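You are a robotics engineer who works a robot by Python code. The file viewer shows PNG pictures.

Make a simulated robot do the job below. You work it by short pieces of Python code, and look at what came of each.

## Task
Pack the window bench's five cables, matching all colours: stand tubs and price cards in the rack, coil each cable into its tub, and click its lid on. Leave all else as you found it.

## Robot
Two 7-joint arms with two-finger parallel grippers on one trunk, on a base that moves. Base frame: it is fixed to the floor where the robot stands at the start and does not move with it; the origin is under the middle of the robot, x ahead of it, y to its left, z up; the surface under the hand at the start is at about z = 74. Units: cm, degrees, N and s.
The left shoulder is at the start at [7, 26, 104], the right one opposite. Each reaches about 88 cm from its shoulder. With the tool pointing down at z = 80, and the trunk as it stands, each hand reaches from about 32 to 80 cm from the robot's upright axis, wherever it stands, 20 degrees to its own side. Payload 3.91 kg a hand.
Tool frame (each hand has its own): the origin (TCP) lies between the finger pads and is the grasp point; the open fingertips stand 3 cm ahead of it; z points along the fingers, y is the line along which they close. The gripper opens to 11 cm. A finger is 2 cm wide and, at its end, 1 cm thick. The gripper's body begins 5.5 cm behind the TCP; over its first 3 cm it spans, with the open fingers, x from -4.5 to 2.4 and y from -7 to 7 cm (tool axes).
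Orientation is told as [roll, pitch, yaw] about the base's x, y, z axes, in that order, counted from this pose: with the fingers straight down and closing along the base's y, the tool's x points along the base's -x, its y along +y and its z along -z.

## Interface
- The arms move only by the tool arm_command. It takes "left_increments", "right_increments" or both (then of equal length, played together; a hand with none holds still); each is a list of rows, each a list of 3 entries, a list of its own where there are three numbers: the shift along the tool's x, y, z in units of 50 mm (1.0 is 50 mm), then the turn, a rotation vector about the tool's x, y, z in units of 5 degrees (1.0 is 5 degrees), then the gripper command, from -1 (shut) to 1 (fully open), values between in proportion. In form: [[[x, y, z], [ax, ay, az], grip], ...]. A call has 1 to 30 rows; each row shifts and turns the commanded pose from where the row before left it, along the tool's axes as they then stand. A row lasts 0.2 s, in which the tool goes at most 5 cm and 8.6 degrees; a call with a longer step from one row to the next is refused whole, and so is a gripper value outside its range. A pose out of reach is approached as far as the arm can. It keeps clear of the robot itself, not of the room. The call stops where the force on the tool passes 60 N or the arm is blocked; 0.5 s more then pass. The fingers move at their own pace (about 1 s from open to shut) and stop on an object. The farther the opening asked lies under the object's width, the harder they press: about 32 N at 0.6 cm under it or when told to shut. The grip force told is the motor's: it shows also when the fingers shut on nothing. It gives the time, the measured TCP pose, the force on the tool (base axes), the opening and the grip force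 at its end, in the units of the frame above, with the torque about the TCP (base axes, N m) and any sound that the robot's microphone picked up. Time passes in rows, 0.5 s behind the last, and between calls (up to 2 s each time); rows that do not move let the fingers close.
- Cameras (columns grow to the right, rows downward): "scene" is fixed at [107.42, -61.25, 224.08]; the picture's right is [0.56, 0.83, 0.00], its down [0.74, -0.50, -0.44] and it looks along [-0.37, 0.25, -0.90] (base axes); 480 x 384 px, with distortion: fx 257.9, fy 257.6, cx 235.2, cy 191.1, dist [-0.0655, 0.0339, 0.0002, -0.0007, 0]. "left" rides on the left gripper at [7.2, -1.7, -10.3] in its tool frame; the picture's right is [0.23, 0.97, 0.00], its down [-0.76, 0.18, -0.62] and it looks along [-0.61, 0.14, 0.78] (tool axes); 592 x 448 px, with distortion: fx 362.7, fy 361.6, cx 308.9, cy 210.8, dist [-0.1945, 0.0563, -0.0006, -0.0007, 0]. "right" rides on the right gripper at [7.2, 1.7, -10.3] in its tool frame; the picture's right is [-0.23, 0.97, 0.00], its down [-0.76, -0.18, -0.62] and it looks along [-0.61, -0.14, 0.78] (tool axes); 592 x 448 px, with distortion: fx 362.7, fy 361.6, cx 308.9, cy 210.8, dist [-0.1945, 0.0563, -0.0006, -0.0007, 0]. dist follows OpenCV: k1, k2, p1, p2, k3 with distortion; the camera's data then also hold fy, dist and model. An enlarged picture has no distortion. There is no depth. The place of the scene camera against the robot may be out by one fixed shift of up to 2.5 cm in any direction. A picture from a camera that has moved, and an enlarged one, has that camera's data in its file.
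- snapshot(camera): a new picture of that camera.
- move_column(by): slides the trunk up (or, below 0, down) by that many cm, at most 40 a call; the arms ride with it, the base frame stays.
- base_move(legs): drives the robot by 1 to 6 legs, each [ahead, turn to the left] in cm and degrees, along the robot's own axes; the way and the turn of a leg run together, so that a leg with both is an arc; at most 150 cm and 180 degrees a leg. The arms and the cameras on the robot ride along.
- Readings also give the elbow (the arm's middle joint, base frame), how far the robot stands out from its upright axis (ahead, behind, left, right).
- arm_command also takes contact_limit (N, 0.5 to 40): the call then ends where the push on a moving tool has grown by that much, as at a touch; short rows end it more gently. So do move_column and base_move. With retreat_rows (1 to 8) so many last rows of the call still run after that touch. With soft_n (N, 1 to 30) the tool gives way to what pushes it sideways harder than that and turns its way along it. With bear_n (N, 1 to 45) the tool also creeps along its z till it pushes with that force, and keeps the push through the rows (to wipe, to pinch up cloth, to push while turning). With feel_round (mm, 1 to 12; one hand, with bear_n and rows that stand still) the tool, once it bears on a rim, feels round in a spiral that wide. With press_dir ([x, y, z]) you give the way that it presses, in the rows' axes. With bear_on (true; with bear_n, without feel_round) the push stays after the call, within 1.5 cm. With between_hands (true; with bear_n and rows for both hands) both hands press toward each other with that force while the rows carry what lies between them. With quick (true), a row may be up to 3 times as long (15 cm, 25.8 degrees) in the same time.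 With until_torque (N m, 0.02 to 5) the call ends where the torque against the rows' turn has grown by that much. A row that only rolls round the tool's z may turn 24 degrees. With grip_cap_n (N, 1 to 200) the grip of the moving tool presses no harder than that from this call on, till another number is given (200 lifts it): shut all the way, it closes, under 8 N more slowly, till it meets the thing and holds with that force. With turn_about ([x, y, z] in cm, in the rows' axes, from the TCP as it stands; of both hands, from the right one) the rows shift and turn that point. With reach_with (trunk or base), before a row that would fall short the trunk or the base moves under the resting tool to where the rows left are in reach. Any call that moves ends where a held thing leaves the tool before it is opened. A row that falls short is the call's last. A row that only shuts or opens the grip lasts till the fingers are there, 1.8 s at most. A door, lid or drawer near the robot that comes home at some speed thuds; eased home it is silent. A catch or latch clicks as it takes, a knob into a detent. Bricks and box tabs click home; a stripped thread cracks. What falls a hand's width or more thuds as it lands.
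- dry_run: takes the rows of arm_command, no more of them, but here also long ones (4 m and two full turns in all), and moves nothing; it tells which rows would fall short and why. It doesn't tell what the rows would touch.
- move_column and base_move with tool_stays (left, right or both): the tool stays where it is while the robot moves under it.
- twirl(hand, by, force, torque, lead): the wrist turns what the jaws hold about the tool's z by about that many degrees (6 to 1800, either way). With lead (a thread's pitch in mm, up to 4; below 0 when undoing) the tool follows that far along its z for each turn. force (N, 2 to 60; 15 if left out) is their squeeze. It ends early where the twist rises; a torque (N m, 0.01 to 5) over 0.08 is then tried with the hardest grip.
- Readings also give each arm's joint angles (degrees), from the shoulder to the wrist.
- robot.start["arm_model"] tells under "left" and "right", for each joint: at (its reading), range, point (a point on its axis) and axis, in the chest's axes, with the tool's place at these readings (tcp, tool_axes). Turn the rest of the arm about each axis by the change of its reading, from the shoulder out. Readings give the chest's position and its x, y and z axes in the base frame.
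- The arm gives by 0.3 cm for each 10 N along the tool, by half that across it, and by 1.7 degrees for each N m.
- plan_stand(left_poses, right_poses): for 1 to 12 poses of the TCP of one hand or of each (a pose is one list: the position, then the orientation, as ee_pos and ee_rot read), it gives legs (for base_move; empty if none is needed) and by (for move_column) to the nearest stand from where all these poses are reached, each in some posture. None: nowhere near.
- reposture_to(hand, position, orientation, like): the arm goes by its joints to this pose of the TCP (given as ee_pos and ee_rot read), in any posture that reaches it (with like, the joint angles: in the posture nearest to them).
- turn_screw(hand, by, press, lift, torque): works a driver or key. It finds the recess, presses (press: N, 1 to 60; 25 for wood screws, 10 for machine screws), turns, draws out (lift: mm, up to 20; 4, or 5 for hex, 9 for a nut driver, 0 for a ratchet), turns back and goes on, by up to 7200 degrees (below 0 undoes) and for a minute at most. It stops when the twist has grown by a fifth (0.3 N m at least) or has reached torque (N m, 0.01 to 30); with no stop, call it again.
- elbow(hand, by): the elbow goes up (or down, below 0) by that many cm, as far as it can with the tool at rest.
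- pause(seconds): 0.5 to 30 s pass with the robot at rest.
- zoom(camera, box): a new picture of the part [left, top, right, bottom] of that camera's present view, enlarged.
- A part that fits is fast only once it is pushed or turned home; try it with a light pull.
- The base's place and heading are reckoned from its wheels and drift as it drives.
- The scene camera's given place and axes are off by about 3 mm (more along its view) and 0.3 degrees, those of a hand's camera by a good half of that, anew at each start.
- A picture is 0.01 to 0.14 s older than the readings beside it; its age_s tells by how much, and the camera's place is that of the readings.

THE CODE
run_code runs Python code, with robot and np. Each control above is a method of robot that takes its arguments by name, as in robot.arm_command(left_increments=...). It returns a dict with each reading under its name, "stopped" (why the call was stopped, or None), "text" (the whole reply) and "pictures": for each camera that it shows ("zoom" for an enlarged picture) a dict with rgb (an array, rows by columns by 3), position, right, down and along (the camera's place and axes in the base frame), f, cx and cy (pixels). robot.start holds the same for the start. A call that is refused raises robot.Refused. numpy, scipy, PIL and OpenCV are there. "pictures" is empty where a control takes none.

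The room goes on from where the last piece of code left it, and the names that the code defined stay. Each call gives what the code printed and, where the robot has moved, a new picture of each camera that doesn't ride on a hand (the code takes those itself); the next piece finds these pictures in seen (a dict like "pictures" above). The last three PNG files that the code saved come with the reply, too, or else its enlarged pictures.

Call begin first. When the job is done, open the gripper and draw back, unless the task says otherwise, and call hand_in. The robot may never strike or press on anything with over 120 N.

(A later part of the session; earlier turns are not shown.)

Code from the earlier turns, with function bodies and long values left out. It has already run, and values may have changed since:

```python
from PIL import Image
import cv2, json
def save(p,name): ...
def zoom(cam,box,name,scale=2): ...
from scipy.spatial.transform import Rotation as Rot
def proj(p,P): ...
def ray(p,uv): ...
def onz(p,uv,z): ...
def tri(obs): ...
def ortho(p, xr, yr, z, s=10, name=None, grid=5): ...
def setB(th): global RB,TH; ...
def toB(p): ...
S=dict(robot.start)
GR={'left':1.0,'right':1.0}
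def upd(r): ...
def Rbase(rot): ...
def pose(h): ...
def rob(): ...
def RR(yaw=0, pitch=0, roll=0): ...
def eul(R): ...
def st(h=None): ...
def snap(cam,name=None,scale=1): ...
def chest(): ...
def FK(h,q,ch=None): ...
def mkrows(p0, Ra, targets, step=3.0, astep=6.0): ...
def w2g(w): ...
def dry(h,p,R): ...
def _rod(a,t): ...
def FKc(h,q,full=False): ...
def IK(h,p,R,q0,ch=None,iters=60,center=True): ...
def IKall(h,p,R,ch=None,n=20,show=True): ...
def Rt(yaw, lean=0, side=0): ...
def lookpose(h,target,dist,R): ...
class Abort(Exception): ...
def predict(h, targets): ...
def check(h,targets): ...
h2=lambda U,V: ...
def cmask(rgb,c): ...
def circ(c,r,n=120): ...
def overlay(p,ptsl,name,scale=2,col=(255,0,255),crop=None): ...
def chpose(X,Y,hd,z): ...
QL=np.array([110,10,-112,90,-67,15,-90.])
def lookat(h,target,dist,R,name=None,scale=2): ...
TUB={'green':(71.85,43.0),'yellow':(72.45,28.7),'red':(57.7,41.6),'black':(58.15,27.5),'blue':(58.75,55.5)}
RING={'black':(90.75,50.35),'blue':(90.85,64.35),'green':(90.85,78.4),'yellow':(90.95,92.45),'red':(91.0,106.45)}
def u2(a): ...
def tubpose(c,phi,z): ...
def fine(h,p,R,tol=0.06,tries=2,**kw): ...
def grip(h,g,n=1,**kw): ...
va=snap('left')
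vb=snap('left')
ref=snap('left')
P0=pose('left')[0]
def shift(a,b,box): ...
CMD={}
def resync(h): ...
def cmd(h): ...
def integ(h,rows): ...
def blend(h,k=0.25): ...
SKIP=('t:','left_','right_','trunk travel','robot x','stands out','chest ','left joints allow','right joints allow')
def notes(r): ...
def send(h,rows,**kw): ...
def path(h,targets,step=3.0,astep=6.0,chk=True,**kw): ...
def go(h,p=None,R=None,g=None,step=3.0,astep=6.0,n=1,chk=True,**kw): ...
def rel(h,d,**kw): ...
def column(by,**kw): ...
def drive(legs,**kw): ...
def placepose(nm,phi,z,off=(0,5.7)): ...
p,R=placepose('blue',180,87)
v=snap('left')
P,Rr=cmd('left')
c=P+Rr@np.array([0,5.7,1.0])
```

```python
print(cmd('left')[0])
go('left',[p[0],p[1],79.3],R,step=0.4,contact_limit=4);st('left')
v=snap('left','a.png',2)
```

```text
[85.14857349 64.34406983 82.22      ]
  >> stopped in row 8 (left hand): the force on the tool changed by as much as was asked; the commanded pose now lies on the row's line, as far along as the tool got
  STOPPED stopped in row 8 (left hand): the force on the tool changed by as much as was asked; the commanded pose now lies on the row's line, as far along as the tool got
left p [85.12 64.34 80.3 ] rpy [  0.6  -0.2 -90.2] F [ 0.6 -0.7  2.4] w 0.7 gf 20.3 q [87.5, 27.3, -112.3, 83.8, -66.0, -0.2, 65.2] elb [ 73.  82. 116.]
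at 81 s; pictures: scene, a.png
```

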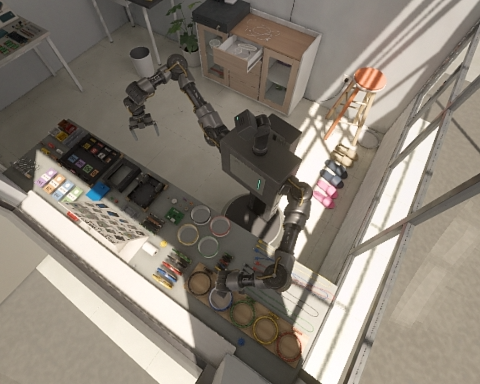

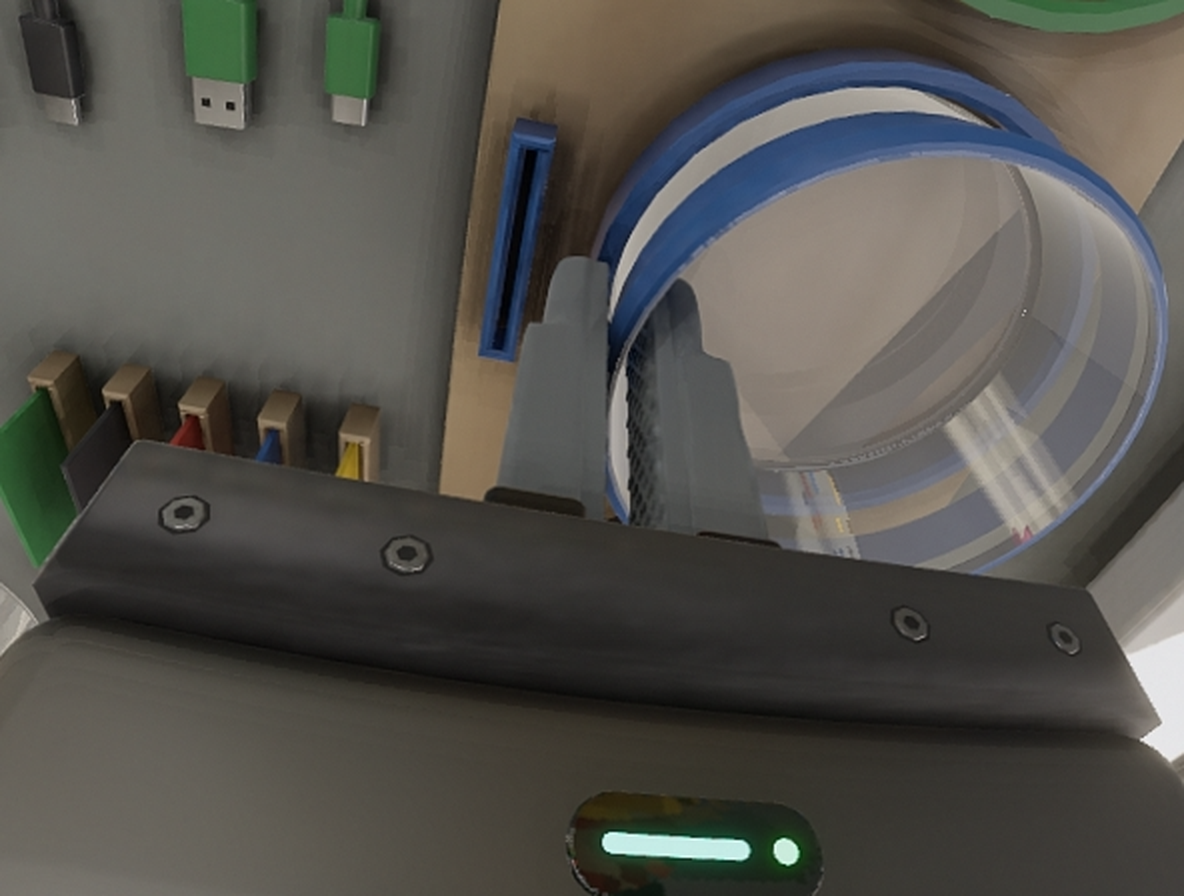

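```python
grip('left',w2g(2.2));rel('left',[0,0,7],step=2)
v=snap('left','a.png',2)
def picktub(nm,phi,via=None):
    p,R=tubpose(TUB[nm],phi,85);g=w2g(2.6)
    T=[(via[0],via[1],g)] if via else []
    path('left',T+[(p+[0,0,2],R,g),(p,R,g)],astep=8)
    v=snap('left');im1=overlay(v,[circ([*TUB[nm],78.4],6.05)],None,scale=1)
    r=go('left',p-[0,0,5.55],R,step=1.5,contact_limit=6)
    if r['stopped']: raise Abort('touch')
    grip('left',-1,grip_cap_n=20);st('left')
    rel('left',[0,0,8],step=1.5)
    v=snap('left');P,Rr=cmd('left');c=P+Rr@np.array([0,5.7,1.0]);im2=overlay(v,[circ(c,6.05)],None,scale=1)
    return np.hstack([im1,im2])
def hovertub(nm,phi,via=None):
    p,R=placepose(nm,phi,87.5)
    T=[(via[0],via[1],-1)] if via else []
    path('left',T+[(p,R,-1),(p+[0,0,-5.2],R,-1)],astep=8);st('left')
    v=snap('left');P,Rr=cmd('left');c=P+Rr@np.array([0,5.7,1.0])
    return overlay(v,[circ(c,6.05),circ(c-[0,0,4.9],5.75),circ([*RING[nm],75.5],6.45)],None)
def droptub():
    p,R=cmd('left')
    go('left',[p[0],p[1],79.5],R,step=0.4,contact_limit=4);st('left')
    z=pose('left')[0][2]
    if z>80.7: raise Abort('high stop')
    grip('left',w2g(2.2));rel('left',[0,0,7],step=2)
    return snap('left')['rgb']
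Image.fromarray(picktub('red',70)).save('b.png')
Image.fromarray(hovertub('red',225,via=([80,70,87.5],RR(260)))).save('c.png')
```

```text
left p [59.62 47.03 79.56] rpy [  0.5  -0.6 160.1] F [-0.7 -0.9  0.1] w 0.65 gf 18.9 q [87.5, -1.6, -118.4, 117.4, -65.0, -14.6, 14.8] elb [ 73.  64. 116.]
left p [ 86.87 102.63  81.97] rpy [ -0.2   0.1 -45.2] F [ 0.2  0.6 -0.8] w 0.65 gf 18.5 q [91.4, 53.9, -123.5, 52.9, -63.7, 19.8, 56.5] elb [ 65.  98. 117.]
at 98 s; pictures: scene, a.png, b.png, c.png
```

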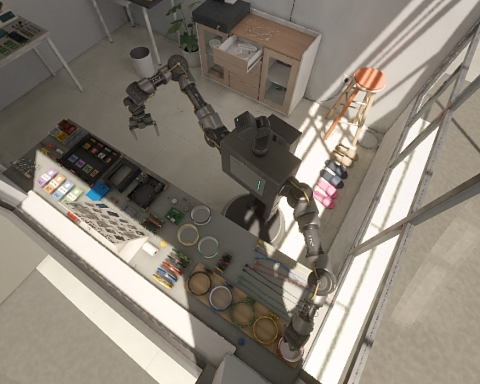

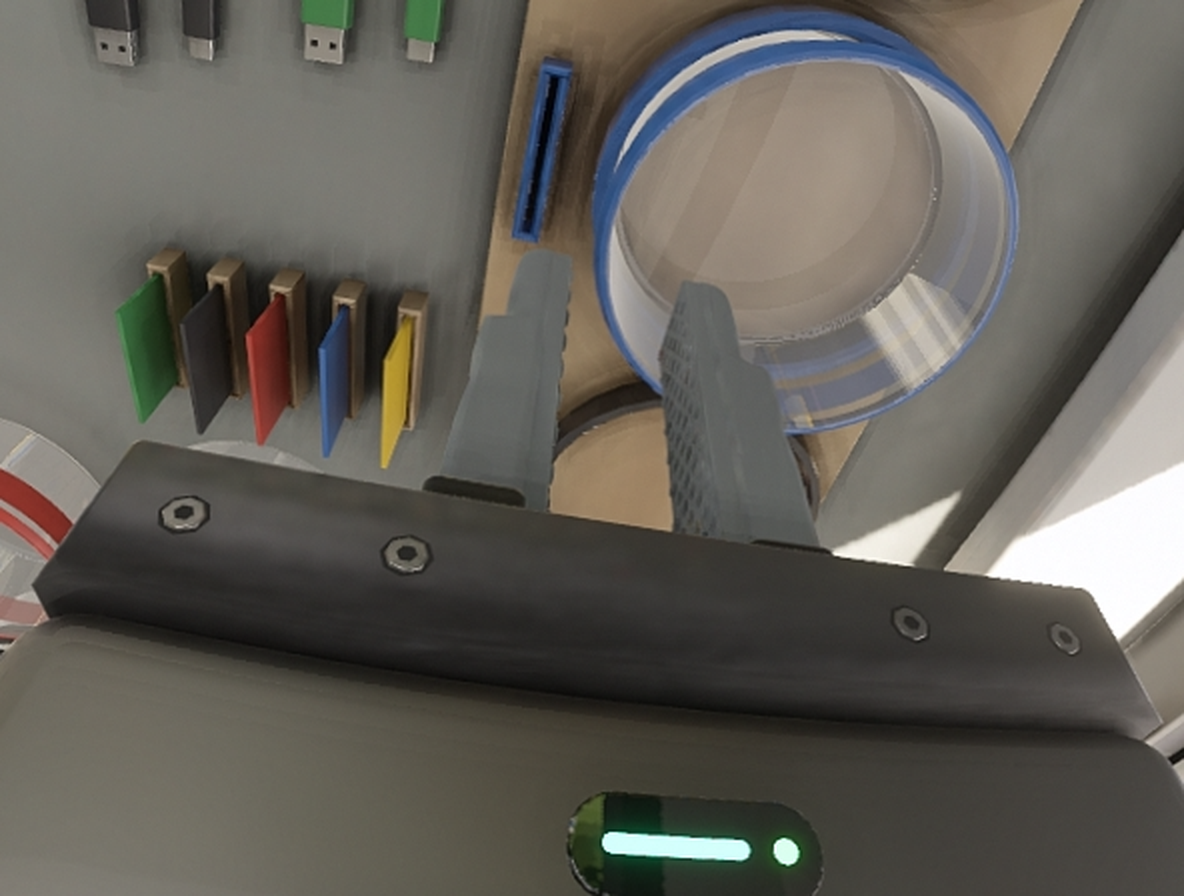

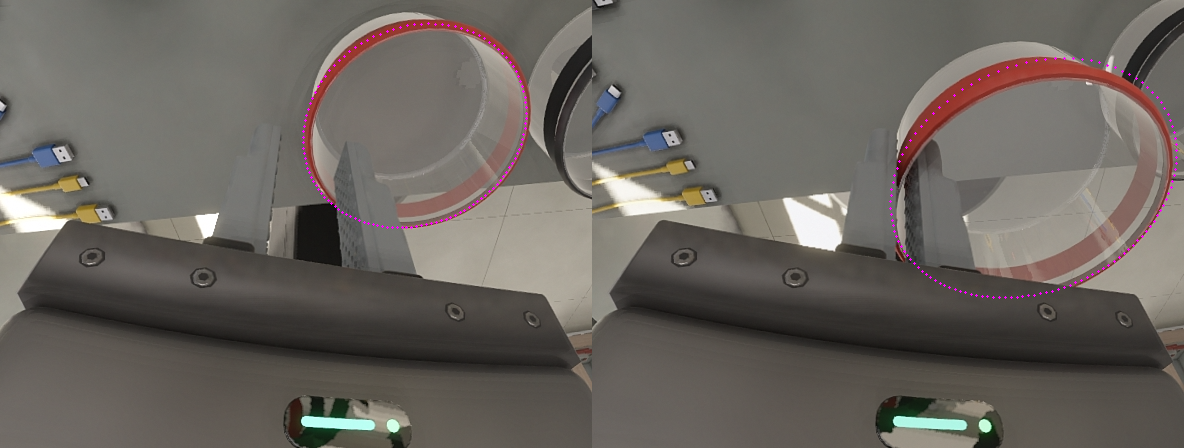

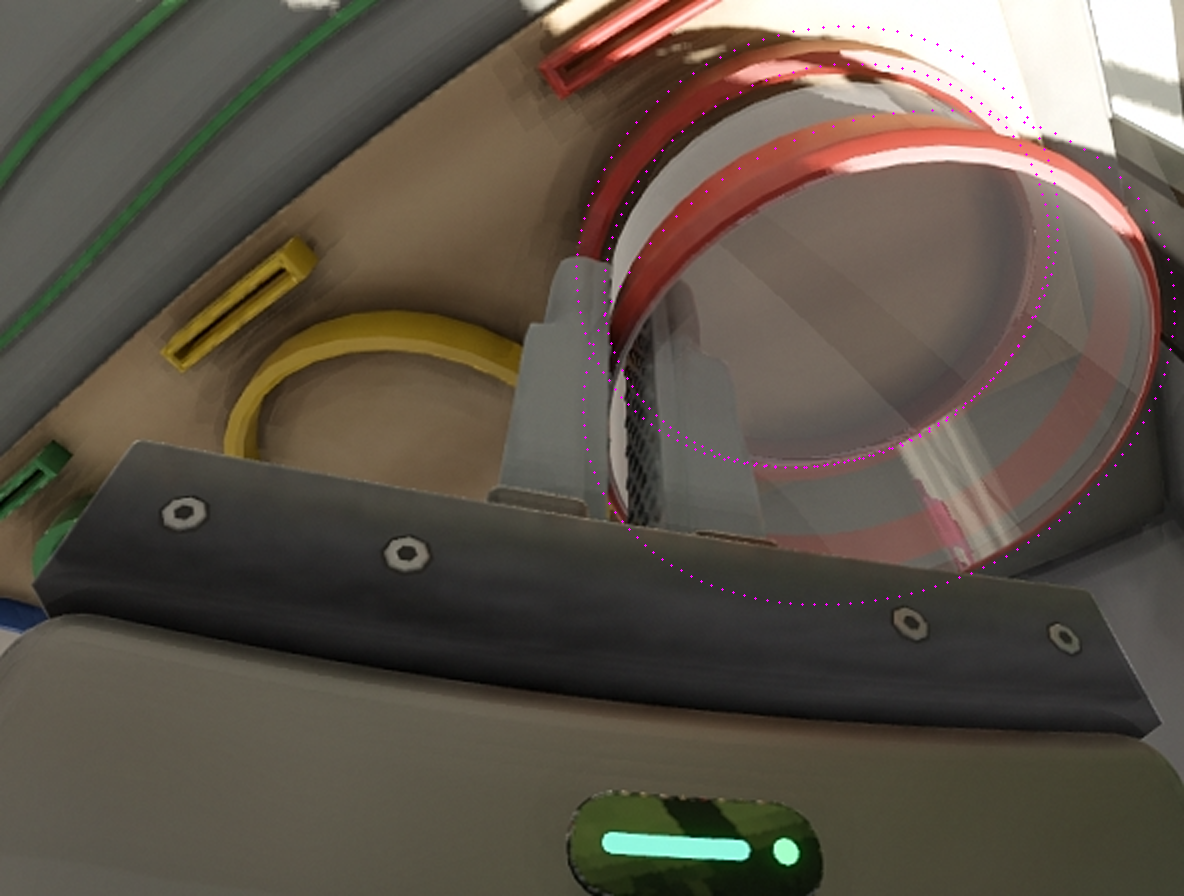

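```python
Image.fromarray(droptub()).save('a.png')
Image.fromarray(picktub('green',135,via=([80,70,88],RR(270)))).save('b.png')
Image.fromarray(hovertub('green',180)).save('c.png')
```

```text
>> stopped in row 7 (left hand): the force on the tool changed by as much as was asked; the commanded pose now lies on the row's line, as far along as the tool got
  STOPPED stopped in row 7 (left hand): the force on the tool changed by as much as was asked; the commanded pose now lies on the row's line, as far along as the tool got
left p [ 87.06 102.38  80.26] rpy [  0.2  -0.4 -45.3] F [-0.7  0.7 -0.5] w 0.65 gf 19.7 q [88.9, 53.7, -122.5, 52.8, -61.6, 18.8, 57.3] elb [ 65.  98. 116.]
left p [67.85 47.28 79.56] rpy [ 2.000e-01 -1.000e-01 -1.352e+02] F [-0.6 -0.4  2.6] w 0.69 gf 28.0 q [87.5, 4.5, -114.8, 105.4, -66.3, -8.8, 62.8] elb [ 74.  68. 116.]
left p [84.94 78.64 82.36] rpy [ -0.1  -0.1 -90.1] F [0.3 1.7 0. ] w 0.64 gf 26.8 q [92.8, 43.7, -117.4, 87.0, -64.6, 3.4, 51.9] elb [ 69.  93. 119.]
at 116 s; pictures: scene, a.png, b.png, c.png
```

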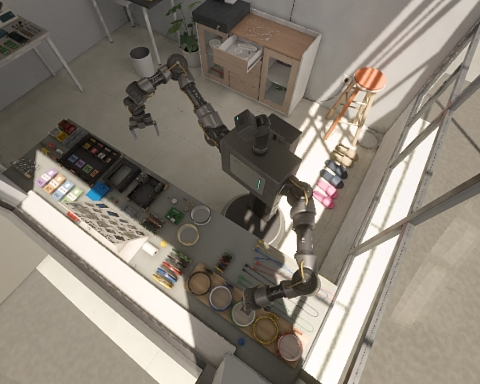

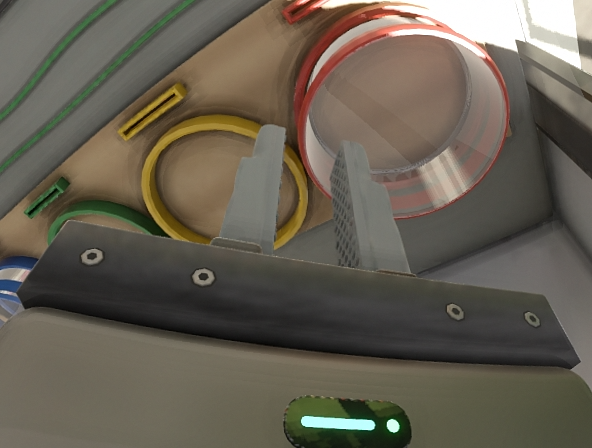

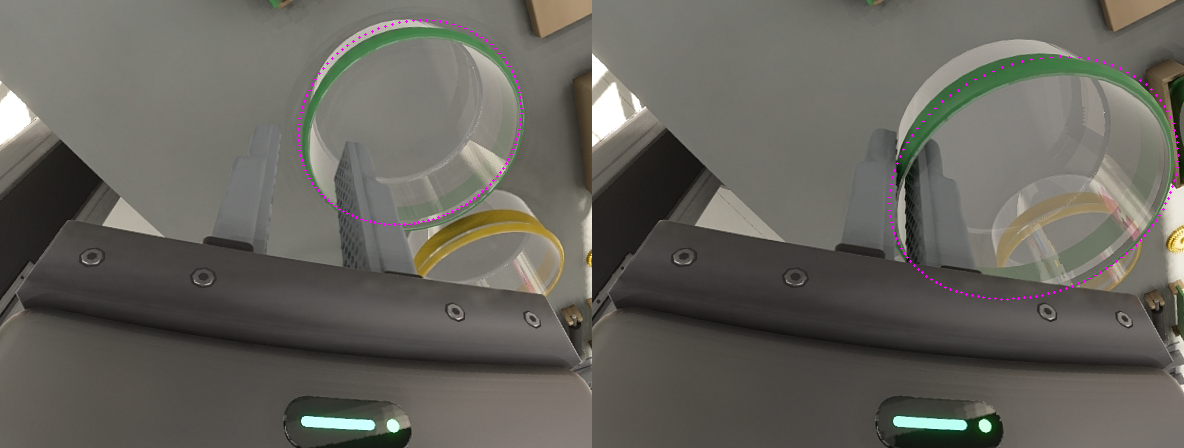

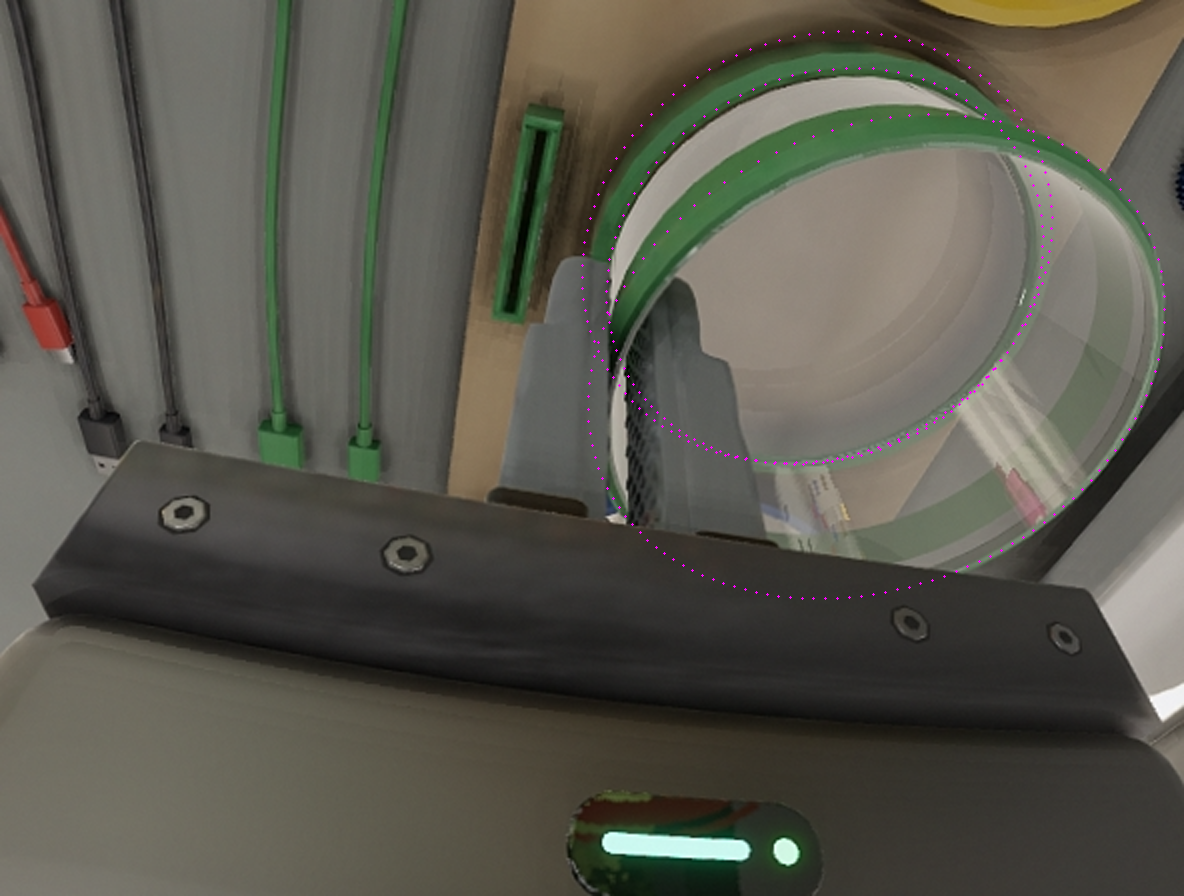

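```python
rel('left',[0.12,-0.28,0])
Image.fromarray(droptub()).save('a.png')
Image.fromarray(picktub('yellow',120)).save('b.png')
Image.fromarray(hovertub('yellow',200,via=([78,60,87.5],RR(250)))).save('c.png')
```

```text
>> stopped in row 7 (left hand): the force on the tool changed by as much as was asked; the commanded pose now lies on the row's line, as far along as the tool got
  STOPPED stopped in row 7 (left hand): the force on the tool changed by as much as was asked; the commanded pose now lies on the row's line, as far along as the tool got
left p [85.26 78.21 80.24] rpy [  0.1  -0.1 -90. ] F [-0.2  0.7  0.1] w 0.65 gf 26.8 q [89.9, 42.4, -118.0, 84.8, -61.8, 2.2, 51.4] elb [ 70.  92. 118.]
left p [69.58 33.87 79.75] rpy [   0.    -0.2 -149.7] F [0.1 1.7 1.8] w 0.6 gf 23.7 q [87.0, -15.0, -115.4, 76.6, -65.2, 2.8, 41.6] elb [ 70.  55. 116.]
left p [85.45 90.58 82.53] rpy [  0.2   0.2 -70. ] F [ 0.5 -0.3 -0.1] w 0.6 gf 18.9 q [93.0, 53.1, -120.1, 77.7, -63.2, 7.3, 54.3] elb [ 65.  98. 119.]
at 135 s; pictures: scene, a.png, b.png, c.png
```

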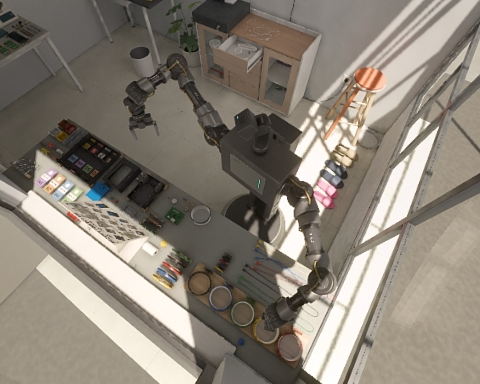

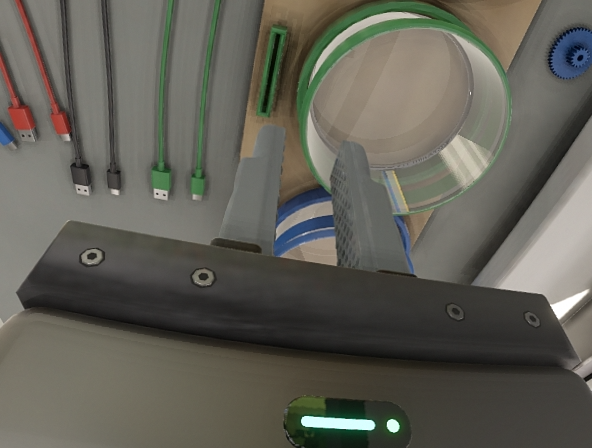

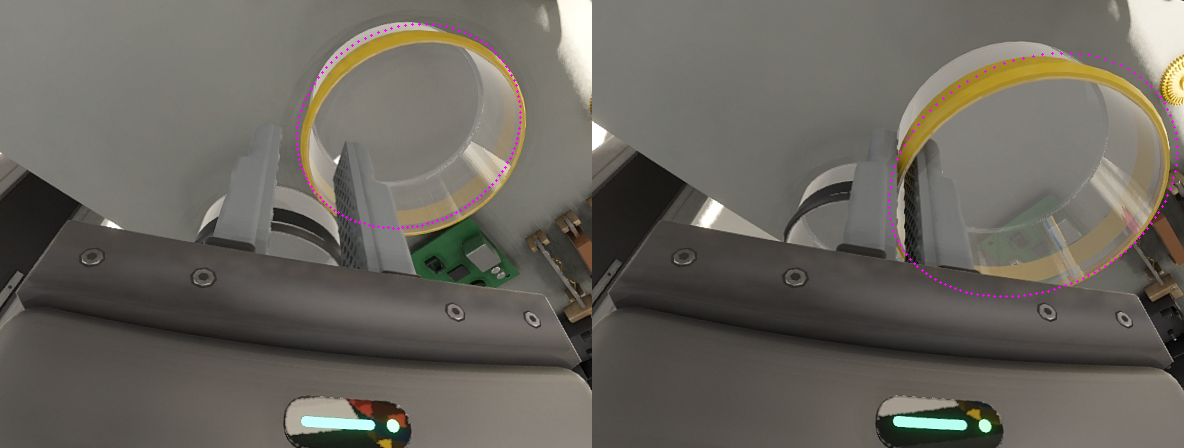

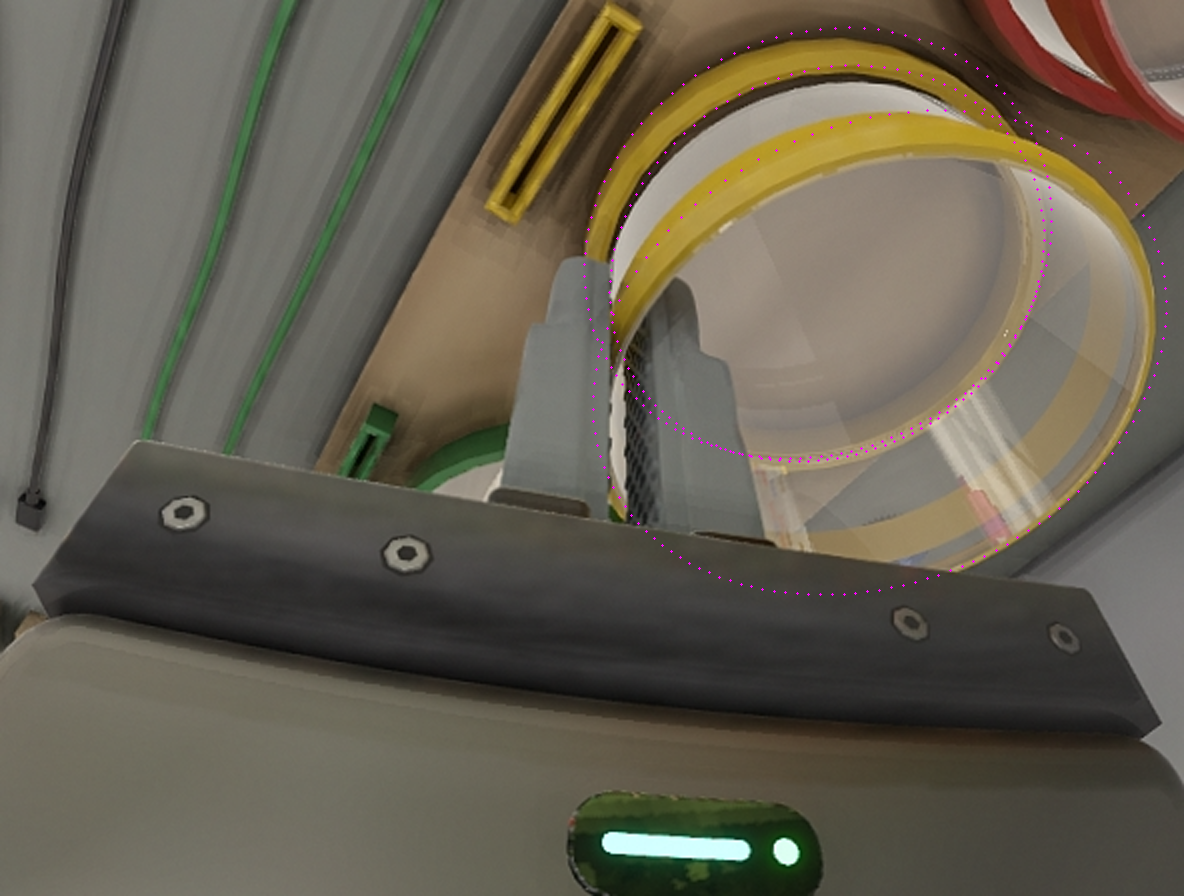

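```python
def droptub(lim=80.85):
    p,R=cmd('left')
    go('left',[p[0],p[1],79.5],R,step=0.4,contact_limit=4);st('left')
    z=pose('left')[0][2]
    if z>lim: raise Abort('high stop')
    grip('left',w2g(2.2));rel('left',[0,0,7],step=2)
    return snap('left')['rgb']
Image.fromarray(droptub()).save('a.png')
Image.fromarray(picktub('black',65,via=([76,58,88],RR(220)))).save('b.png')
Image.fromarray(hovertub('black',180,via=([72,48,87.5],RR(200)))).save('c.png')
```

```text
>> stopped in row 8 (left hand): the force on the tool changed by as much as was asked; the commanded pose now lies on the row's line, as far along as the tool got
  STOPPED stopped in row 8 (left hand): the force on the tool changed by as much as was asked; the commanded pose now lies on the row's line, as far along as the tool got
left p [85.7  90.58 80.53] rpy [  0.3   0.  -70. ] F [ 0.1 -0.3  0.6] w 0.6 gf 19.5 q [90.1, 52.3, -119.7, 75.7, -60.9, 6.7, 53.6] elb [ 65.  97. 118.]
left p [60.54 32.72 79.58] rpy [ 2.000e-01 -1.000e-01  1.551e+02] F [0.8 0.5 2.1] w 0.7 gf 19.9 q [86.3, -19.8, -115.5, 88.8, -65.5, -2.9, 2.2] elb [ 68.  53. 116.]
left p [84.92 50.49 82.18] rpy [  0.1   0.2 -89.9] F [ 0.8  0.1 -0.8] w 0.69 gf 19.5 q [89.7, 7.3, -115.3, 71.8, -65.8, 7.4, 74.6] elb [ 74.  69. 118.]
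at 154 s; pictures: scene, a.png, b.png, c.png
```

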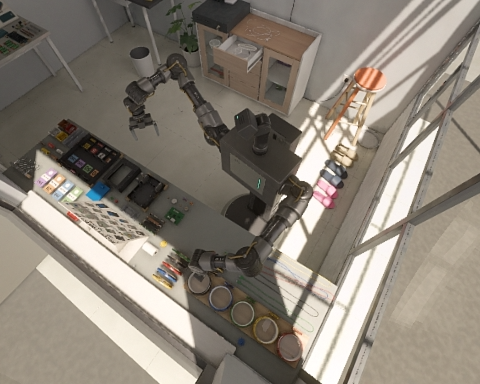

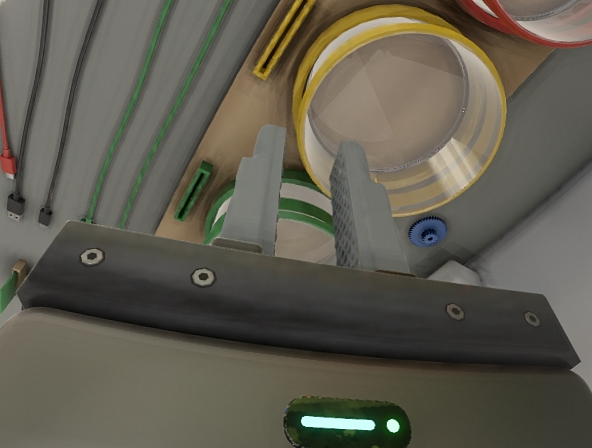

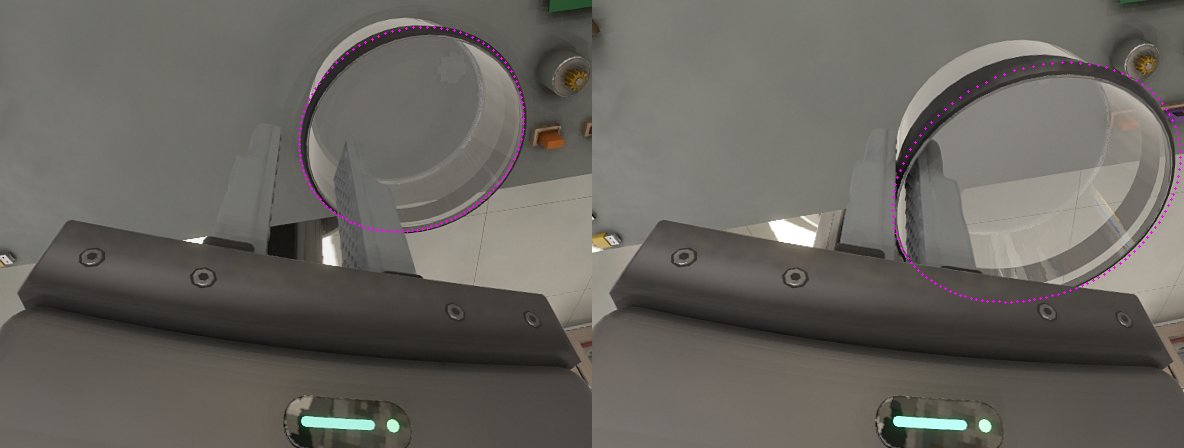

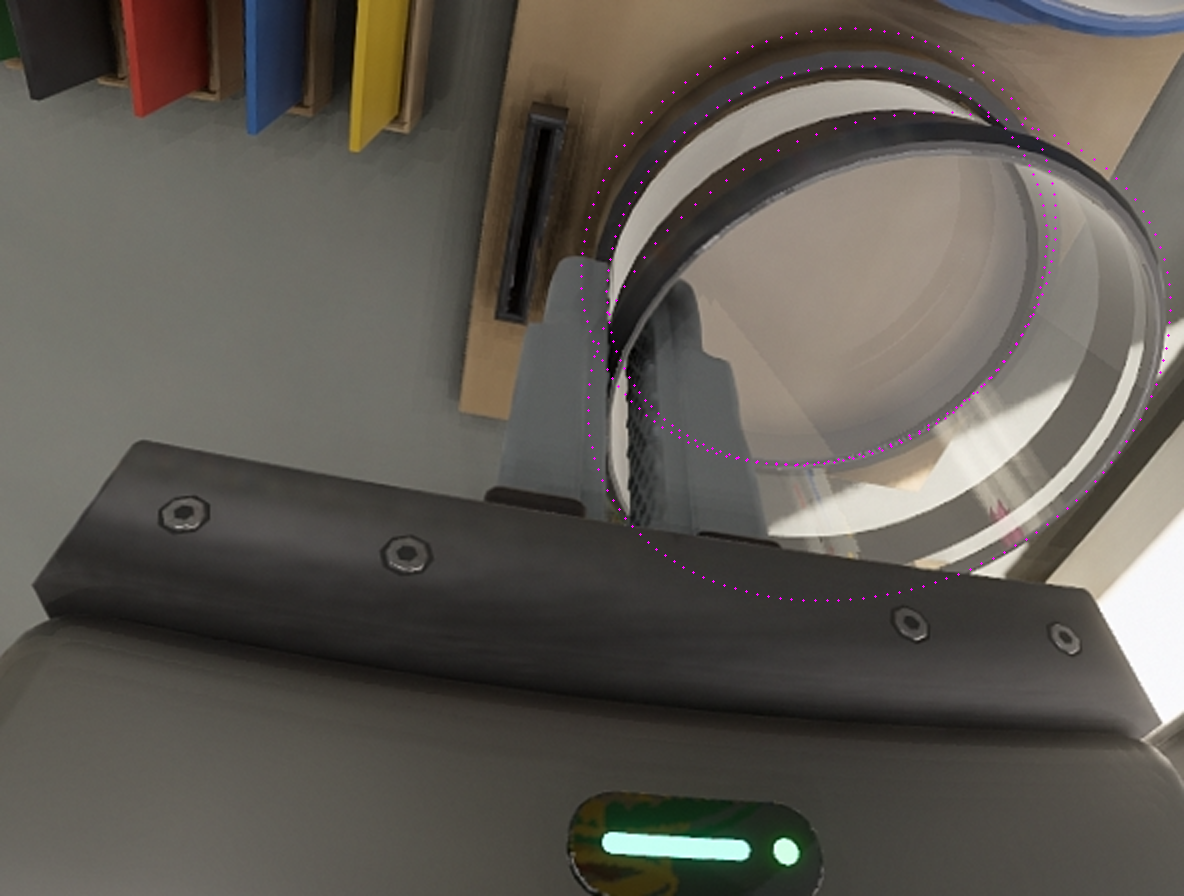

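```python
rel('left',[0.2,-0.3,0])
Image.fromarray(droptub()).save('a.png')
go('left',[73,54.6,86],RR(270),g=w2g(5));c1=snap('left','b.png',2);st('left')
go('left',[74,54.6,86],RR(90));c2=snap('left','c.png',2);st('left')
```

```text
>> stopped in row 7 (left hand): the force on the tool changed by as much as was asked; the commanded pose now lies on the row's line, as far along as the tool got
  STOPPED stopped in row 7 (left hand): the force on the tool changed by as much as was asked; the commanded pose now lies on the row's line, as far along as the tool got
left p [85.29 50.05 80.26] rpy [  0.5   0.1 -90. ] F [-0.2  0.2  0.3] w 0.7 gf 19.6 q [87.5, 6.0, -116.0, 68.7, -64.4, 6.5, 73.2] elb [ 74.  69. 117.]
left p [73.29 54.5  86.27] rpy [ -0.3  -0.2 -89.9] F [ 0.2  0.  -0.1] w 5.0 gf 0.0 q [94.9, 17.9, -112.0, 109.7, -68.9, -2.1, 98.8] elb [ 74.  76. 121.]
Traceback (most recent call last):
  File "code31", line 5, in <module>
    go('left',[74,54.6,86],RR(90));c2=snap('left','c.png',2);st('left')
    ~~^^^^^^^^^^^^^^^^^^^^^^^^^^^^
  File "code25", line 42, in go
    return path(h,[(p,R,g,n)],step,astep,chk and np.linalg.norm(p-p0)+np.linalg.norm(R-Ra)*30>4,**kw)
  File "code25", line 36, in path
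    if chk: check(h,targets)
            ~~~~~^^^^^^^^^^^
  File "code11", line 20, in check
    if 'every row is in reach' not in t: raise Abort(t)
                                         ^^^^^^^^^^^^^^
Abort: left hand would fall short: row 11, 12, 13, 14, 15, 16, 17, 18, 19, 20, 21, 22, 23 (row 11: joint 5, 7 at its end (1 is at the shoulder); short by 0.2 cm and 8.0 degrees; another posture of the arm reaches the last pose; with reach_with the robot looks for a place from which the rows are in reach)
at 160 s; pictures: scene, a.png, b.png
```

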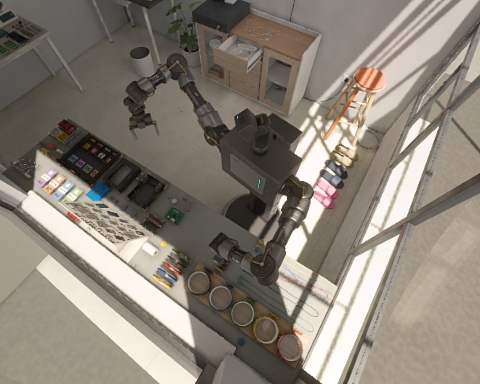

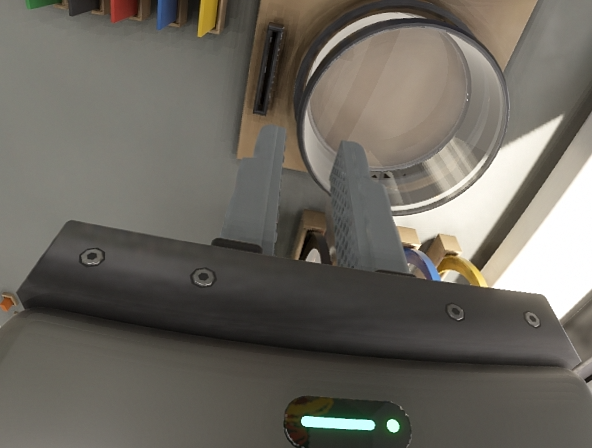

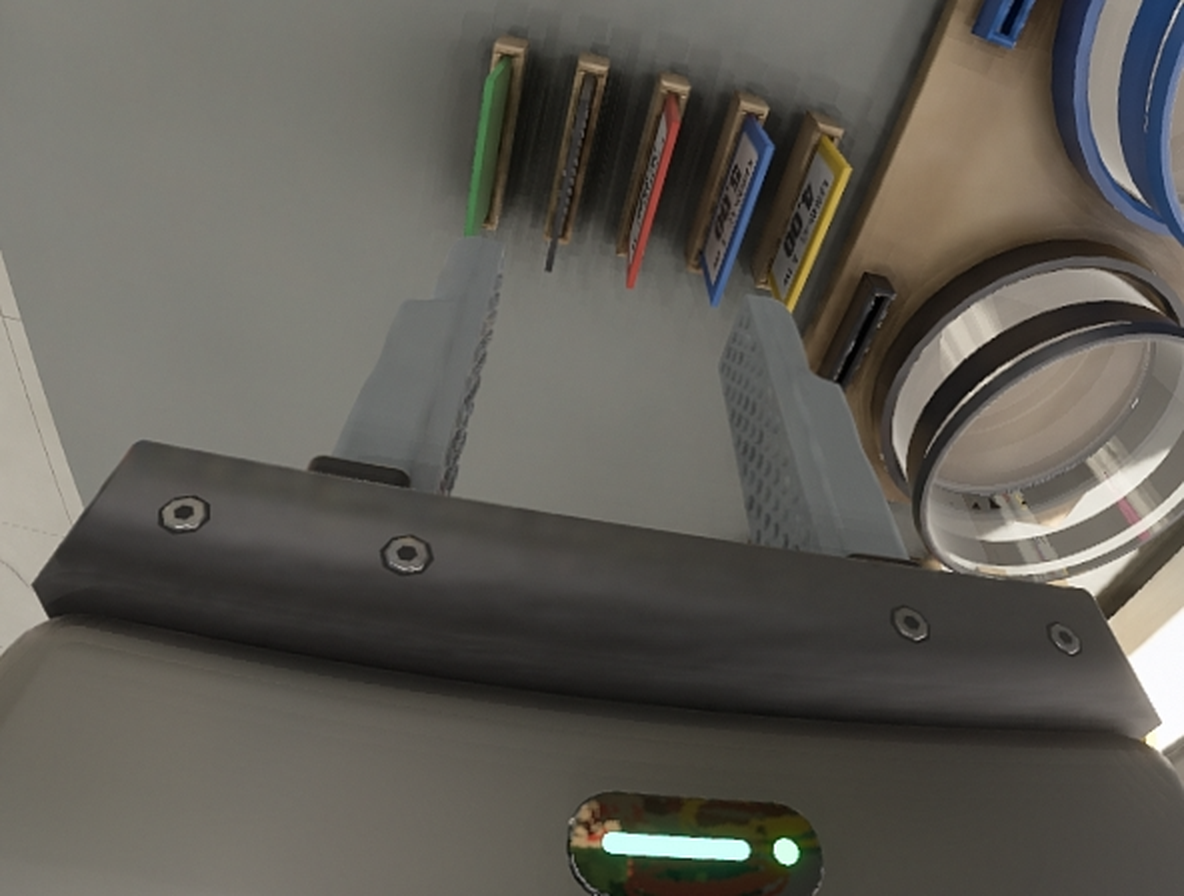

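```python
go('left',[74,54.6,87],RR(180));c2=snap('left','a.png',2)
go('left',[74,54.6,86],RR(90));c3=snap('left','b.png',2);st('left')
for yaw,lean in[(90,0),(90,-10),(270,0),(270,10),(270,15)]:
    for p in([74,54.6,79.5],[74,54.6,85],[82.9,106.4,80],[82.9,106.4,85],[82.9,92.4,85]):
        q0=QL.copy();q0[6]=yaw-200;q,e,m=IK('left',p,Rt(yaw,lean),q0);print(yaw,lean,p,np.round(q),round(e,2),round(m),np.round(FK('left',q)[2][3]))
```

```text
left p [73.94 54.63 85.92] rpy [ 0.1  0.  90.2] F [-0.1 -0.1  0.4] w 5.0 gf 0.0 q [102.7, 13.5, -126.4, 109.2, -54.6, 1.6, -79.4] elb [ 74.  74. 126.]
90 0 [74, 54.6, 79.5] [  86.   17. -114.  102.  -66.   -9.  -88.] 0.0 18 [ 74.  76. 116.]
90 0 [74, 54.6, 85] [  94.   17. -115.  108.  -66.   -3.  -83.] 0.0 18 [ 74.  76. 121.]
90 0 [82.9, 106.4, 80] [  89.   60. -127.   58.  -57.   19. -168.] 0.0 4 [ 62. 101. 117.]
90 0 [82.9, 106.4, 85] [  97.   62. -127.   61.  -64.   17. -170.] 0.0 2 [ 61. 102. 120.]
90 0 [82.9, 92.4, 85] [  94.   60. -114.   84.  -69.    4. -147.] 0.0 15 [ 62. 101. 120.]
90 -10 [74, 54.6, 79.5] [  89.    8. -120.   97.  -70.   -3.  -83.] 0.0 14 [ 74.  70. 118.]
90 -10 [74, 54.6, 85] [  98.    8. -121.  103.  -69.    3.  -79.] 0.0 15 [ 74.  70. 123.]
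90 -10 [82.9, 106.4, 80] [  88.   60. -122.   63.  -62.    4. -165.] 0.0 7 [ 62. 101. 117.]
90 -10 [82.9, 106.4, 85] [  96.   62. -122.   67.  -68.    3. -165.] 0.0 7 [ 61. 102. 120.]
90 -10 [82.9, 92.4, 85] [  95.   55. -118.   87.  -73.   -3. -140.] 0.0 11 [ 64.  99. 120.]
270 0 [74, 54.6, 79.5] [  86.   17. -113.  102.  -67.   -9.   92.] 0.0 17 [ 74.  76. 116.]
270 0 [74, 54.6, 85] [  94.   18. -114.  107.  -67.   -3.   97.] 0.0 17 [ 74.  76. 121.]
270 0 [82.9, 106.4, 80] [  77.   61. -101.   52.  -69.    8.    1.] 0.0 15 [ 61. 101. 114.]
270 0 [82.9, 106.4, 85] [  87.   64. -107.   57.  -73.    9.    3.] 0.0 11 [ 60. 102. 118.]
270 0 [82.9, 92.4, 85] [  90.   60. -108.   83.  -72.    2.   32.] 0.0 12 [ 62. 101. 119.]
270 10 [74, 54.6, 79.5] [  89.    8. -120.   97.  -71.   -3.   97.] 0.0 13 [ 74.  70. 117.]
270 10 [74, 54.6, 85] [  97.    9. -120.  103.  -70.    3.  101.] 0.0 14 [ 74.  70. 123.]
270 10 [82.9, 106.4, 80] [ 77.  62. -99.  59. -70.  -5.   8.] 0.0 14 [ 61. 101. 114.]
270 10 [82.9, 106.4, 85] [  88.   64. -106.   65.  -75.   -3.   10.] 0.0 9 [ 60. 102. 118.]
270 10 [82.9, 92.4, 85] [  93.   56. -114.   86.  -75.   -5.   39.] 0.0 9 [ 64.  99. 120.]
270 15 [74, 54.6, 79.5] [  90.    4. -123.   94.  -72.   -0.   98.] 0.0 12 [ 74.  67. 118.]
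270 15 [74, 54.6, 85] [  98.    4. -123.  100.  -72.    6.  102.] 0.0 12 [ 74.  68. 123.]
270 15 [82.9, 106.4, 80] [  77.   61. -100.   62.  -71.  -11.   11.] 0.0 13 [ 61. 101. 114.]
270 15 [82.9, 106.4, 85] [  88.   63. -107.   67.  -75.   -8.   14.] 0.0 9 [ 61. 102. 118.]
270 15 [82.9, 92.4, 85] [  94.   53. -117.   87.  -76.   -7.   42.] 0.0 8 [ 65.  98. 120.]
at 167 s; pictures: scene, a.png, b.png
```

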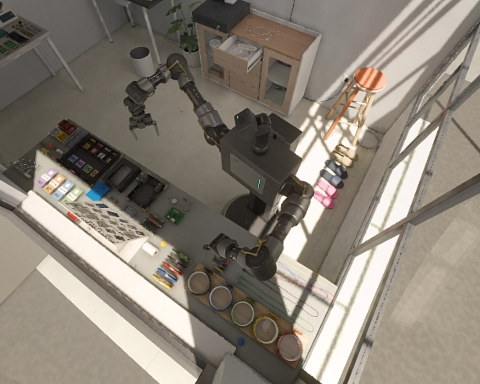

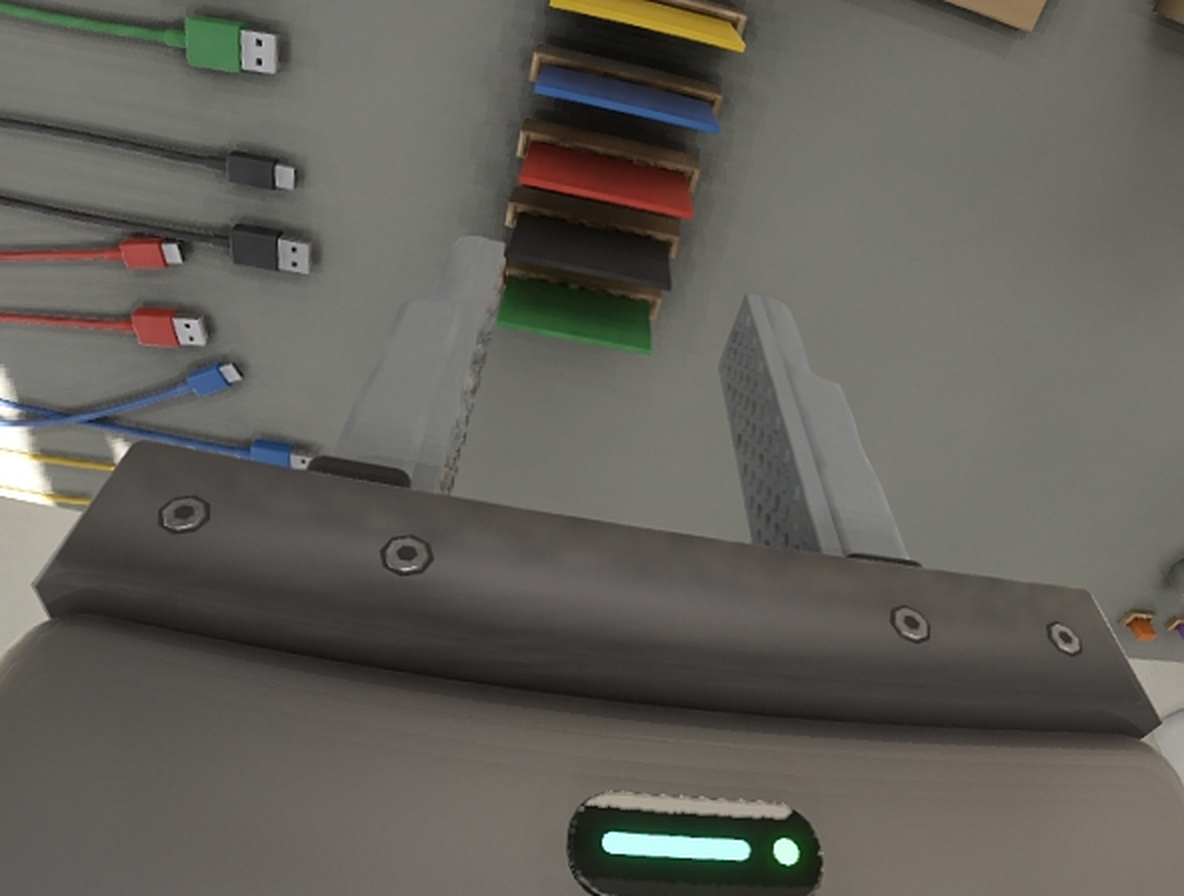

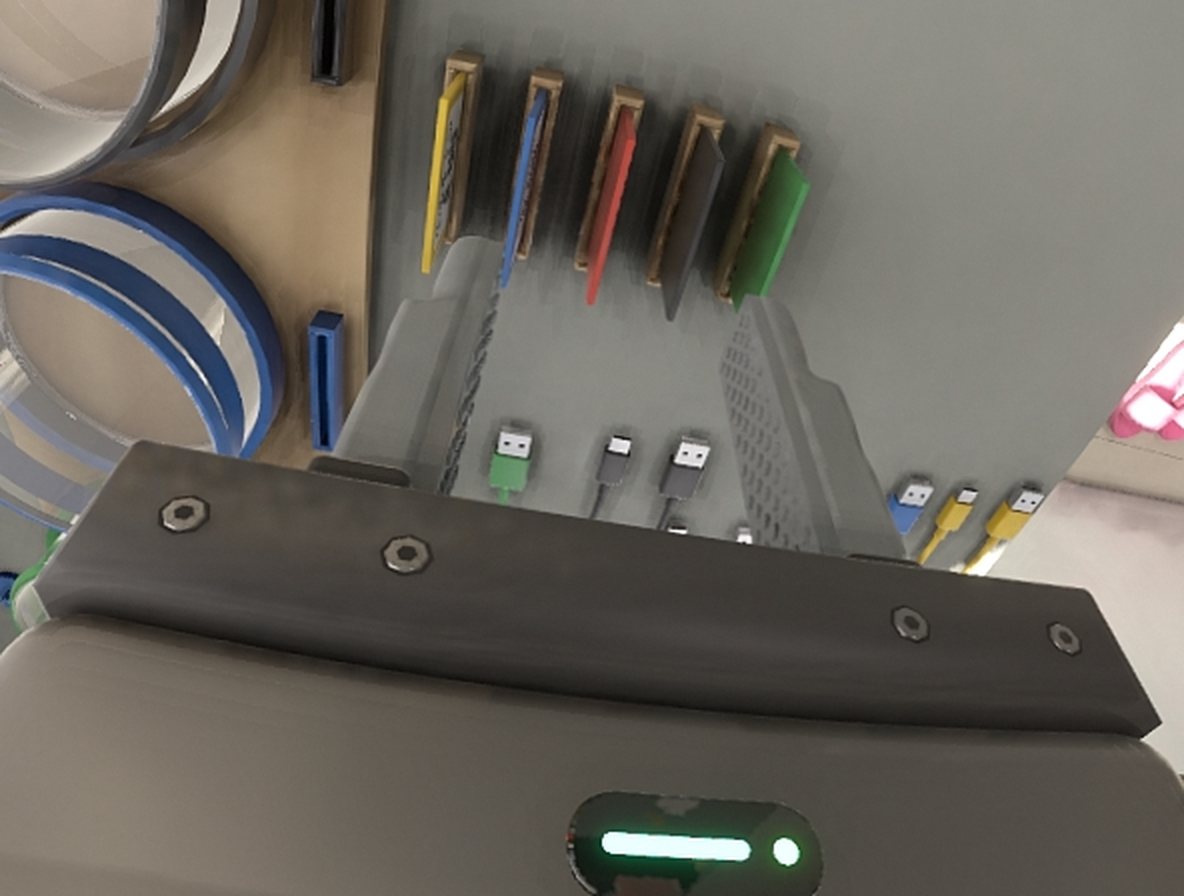

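```python
obs={'red+':[(c1,676,113),(c2,520,183),(c3,591,303)],'red-':[(c1,630,287),(c2,693,215),(c3,631,138)],
'blue+':[(c1,770,147),(c2,534,92),(c3,504,285)],'blue-':[(c1,715,304),(c2,718,130),(c3,533,121)],
'yel+':[(c1,848,168),(c3,426,271)],'yel-':[(c2,744,49),(c3,443,100)],'blk-':[(c1,548,270),(c2,671,288),(c3,719,160)],'grn+':[(c1,490,75),(c2,497,323)],'grn-':[(c2,650,352),(c3,806,183)]}
for k,o in obs.items():
    X,e=tri([(c,h2(u,v)) for c,u,v in o]);print(k,np.round(X,2),np.round(e,1),[np.round(onz(c,h2(u,v),77.2)[0][:2],2) for c,u,v in o])
```

```text
red+ [74.02 57.33 78.18] [2.6 3.1 1.7] [array([74.18, 57.21]), array([73.5 , 57.29]), array([74.03, 57.84])]
red- [74.11 52.43 78.31] [0.8 1.2 1. ] [array([74.24, 51.9 ]), array([73.64, 52.16]), array([74.06, 52.76])]
blue+ [76.54 57.23 78.35] [0.6 1.6 1.3] [array([76.88, 56.96]), array([76.17, 57.33]), array([76.65, 57.82])]
blue- [76.57 52.49 78.38] [1.  1.7 0.8] [array([76.88, 51.95]), array([76.27, 52.18]), array([76.63, 52.88])]
yel+ [78.77 57.25 78.26] [0.2 0.2] [array([79.17, 56.98]), array([78.96, 57.85])]
yel- [78.76 52.4  78.58] [0.1 0. ] [array([78.57, 52.14]), array([79. , 52.8])]
blk- [71.79 52.44 78.35] [1.2 1.6 2.1] [array([71.76, 51.9 ]), array([71.12, 52.16]), array([71.65, 52.77])]
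grn+ [69.39 57.32 78.32] [1.7 1.3] [array([69.3 , 57.12]), array([68.63, 57.33])]
grn- [69.55 52.44 78.53] [1.1 1.3] [array([68.64, 52.2 ]), array([69.14, 52.78])]
at 167 s; pictures: none, as the robot has not moved
```

```python
CARD={'green':69.52,'black':71.8,'red':74.1,'blue':76.5,'yellow':78.77}
SLOT={'black':(82.72,50.4),'blue':(82.75,64.35),'green':(82.75,78.35),'yellow':(82.85,92.4),'red':(82.9,106.35)}
def pickcard(nm,lean=0,via=None):
    R=Rt(270,lean);g=w2g(1.3);z=R[:,2]
    tip=np.array([CARD[nm],54.85,77.1+(0.2 if lean else 0)]);p=tip-3*z
    T=[(via[0],via[1],g)] if via else []
    path('left',T+[(p+[0,0,5],R,g),(p+[0,0,2.2],R,g,3)],astep=8)
    v=snap('left');im1=overlay(v,[np.linspace([CARD[nm],52.35,78.3],[CARD[nm],57.35,78.3],12)],None,scale=3,crop=(200,20,420,250))
    r=go('left',p,R,step=1,contact_limit=4)
    if r['stopped']: raise Abort('touch')
    grip('left',-1,grip_cap_n=15);st('left')
    rel('left',[0,0,2.5],step=0.6);rel('left',[0,0,4],step=2)
    v=snap('left');im2=overlay(v,[],None,scale=3,crop=(200,20,420,250))
    return np.hstack([im1,im2]),p
def hovercard(nm,pp,dz=2.5):
    R=cmd('left')[1];p=pp+np.array([SLOT[nm][0]-CARD[nm],SLOT[nm][1]-54.85,0])
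    path('left',[(p+[0,0,6.5],R,-1),(p+[0,0,dz],R,-1,4)]);st('left')
    return p
im,pp=pickcard('green',via=([72,54.6,87],RR(180)));Image.fromarray(im).save('a.png')
ps=hovercard('green',pp,2.8)
zc=toB(zoom('left',[230,50,390,170],'b.png'))
```

```text
left p [69.39 54.94 79.98] rpy [ -0.3   0.  -89.8] F [-0.3 -0.1  0.2] w 0.07 gf 32.0 q [86.4, 17.0, -114.3, 111.4, -67.2, -11.9, 101.2] elb [ 74.  76. 116.]
left p [82.88 78.29 82.68] rpy [ -0.3   0.  -89.7] F [-0.3 -0.6 -0.2] w 0.07 gf 32.1 q [92.9, 45.6, -117.9, 92.7, -64.2, 1.2, 55.4] elb [ 68.  94. 120.]
at 181 s; pictures: scene, a.png, b.png
```

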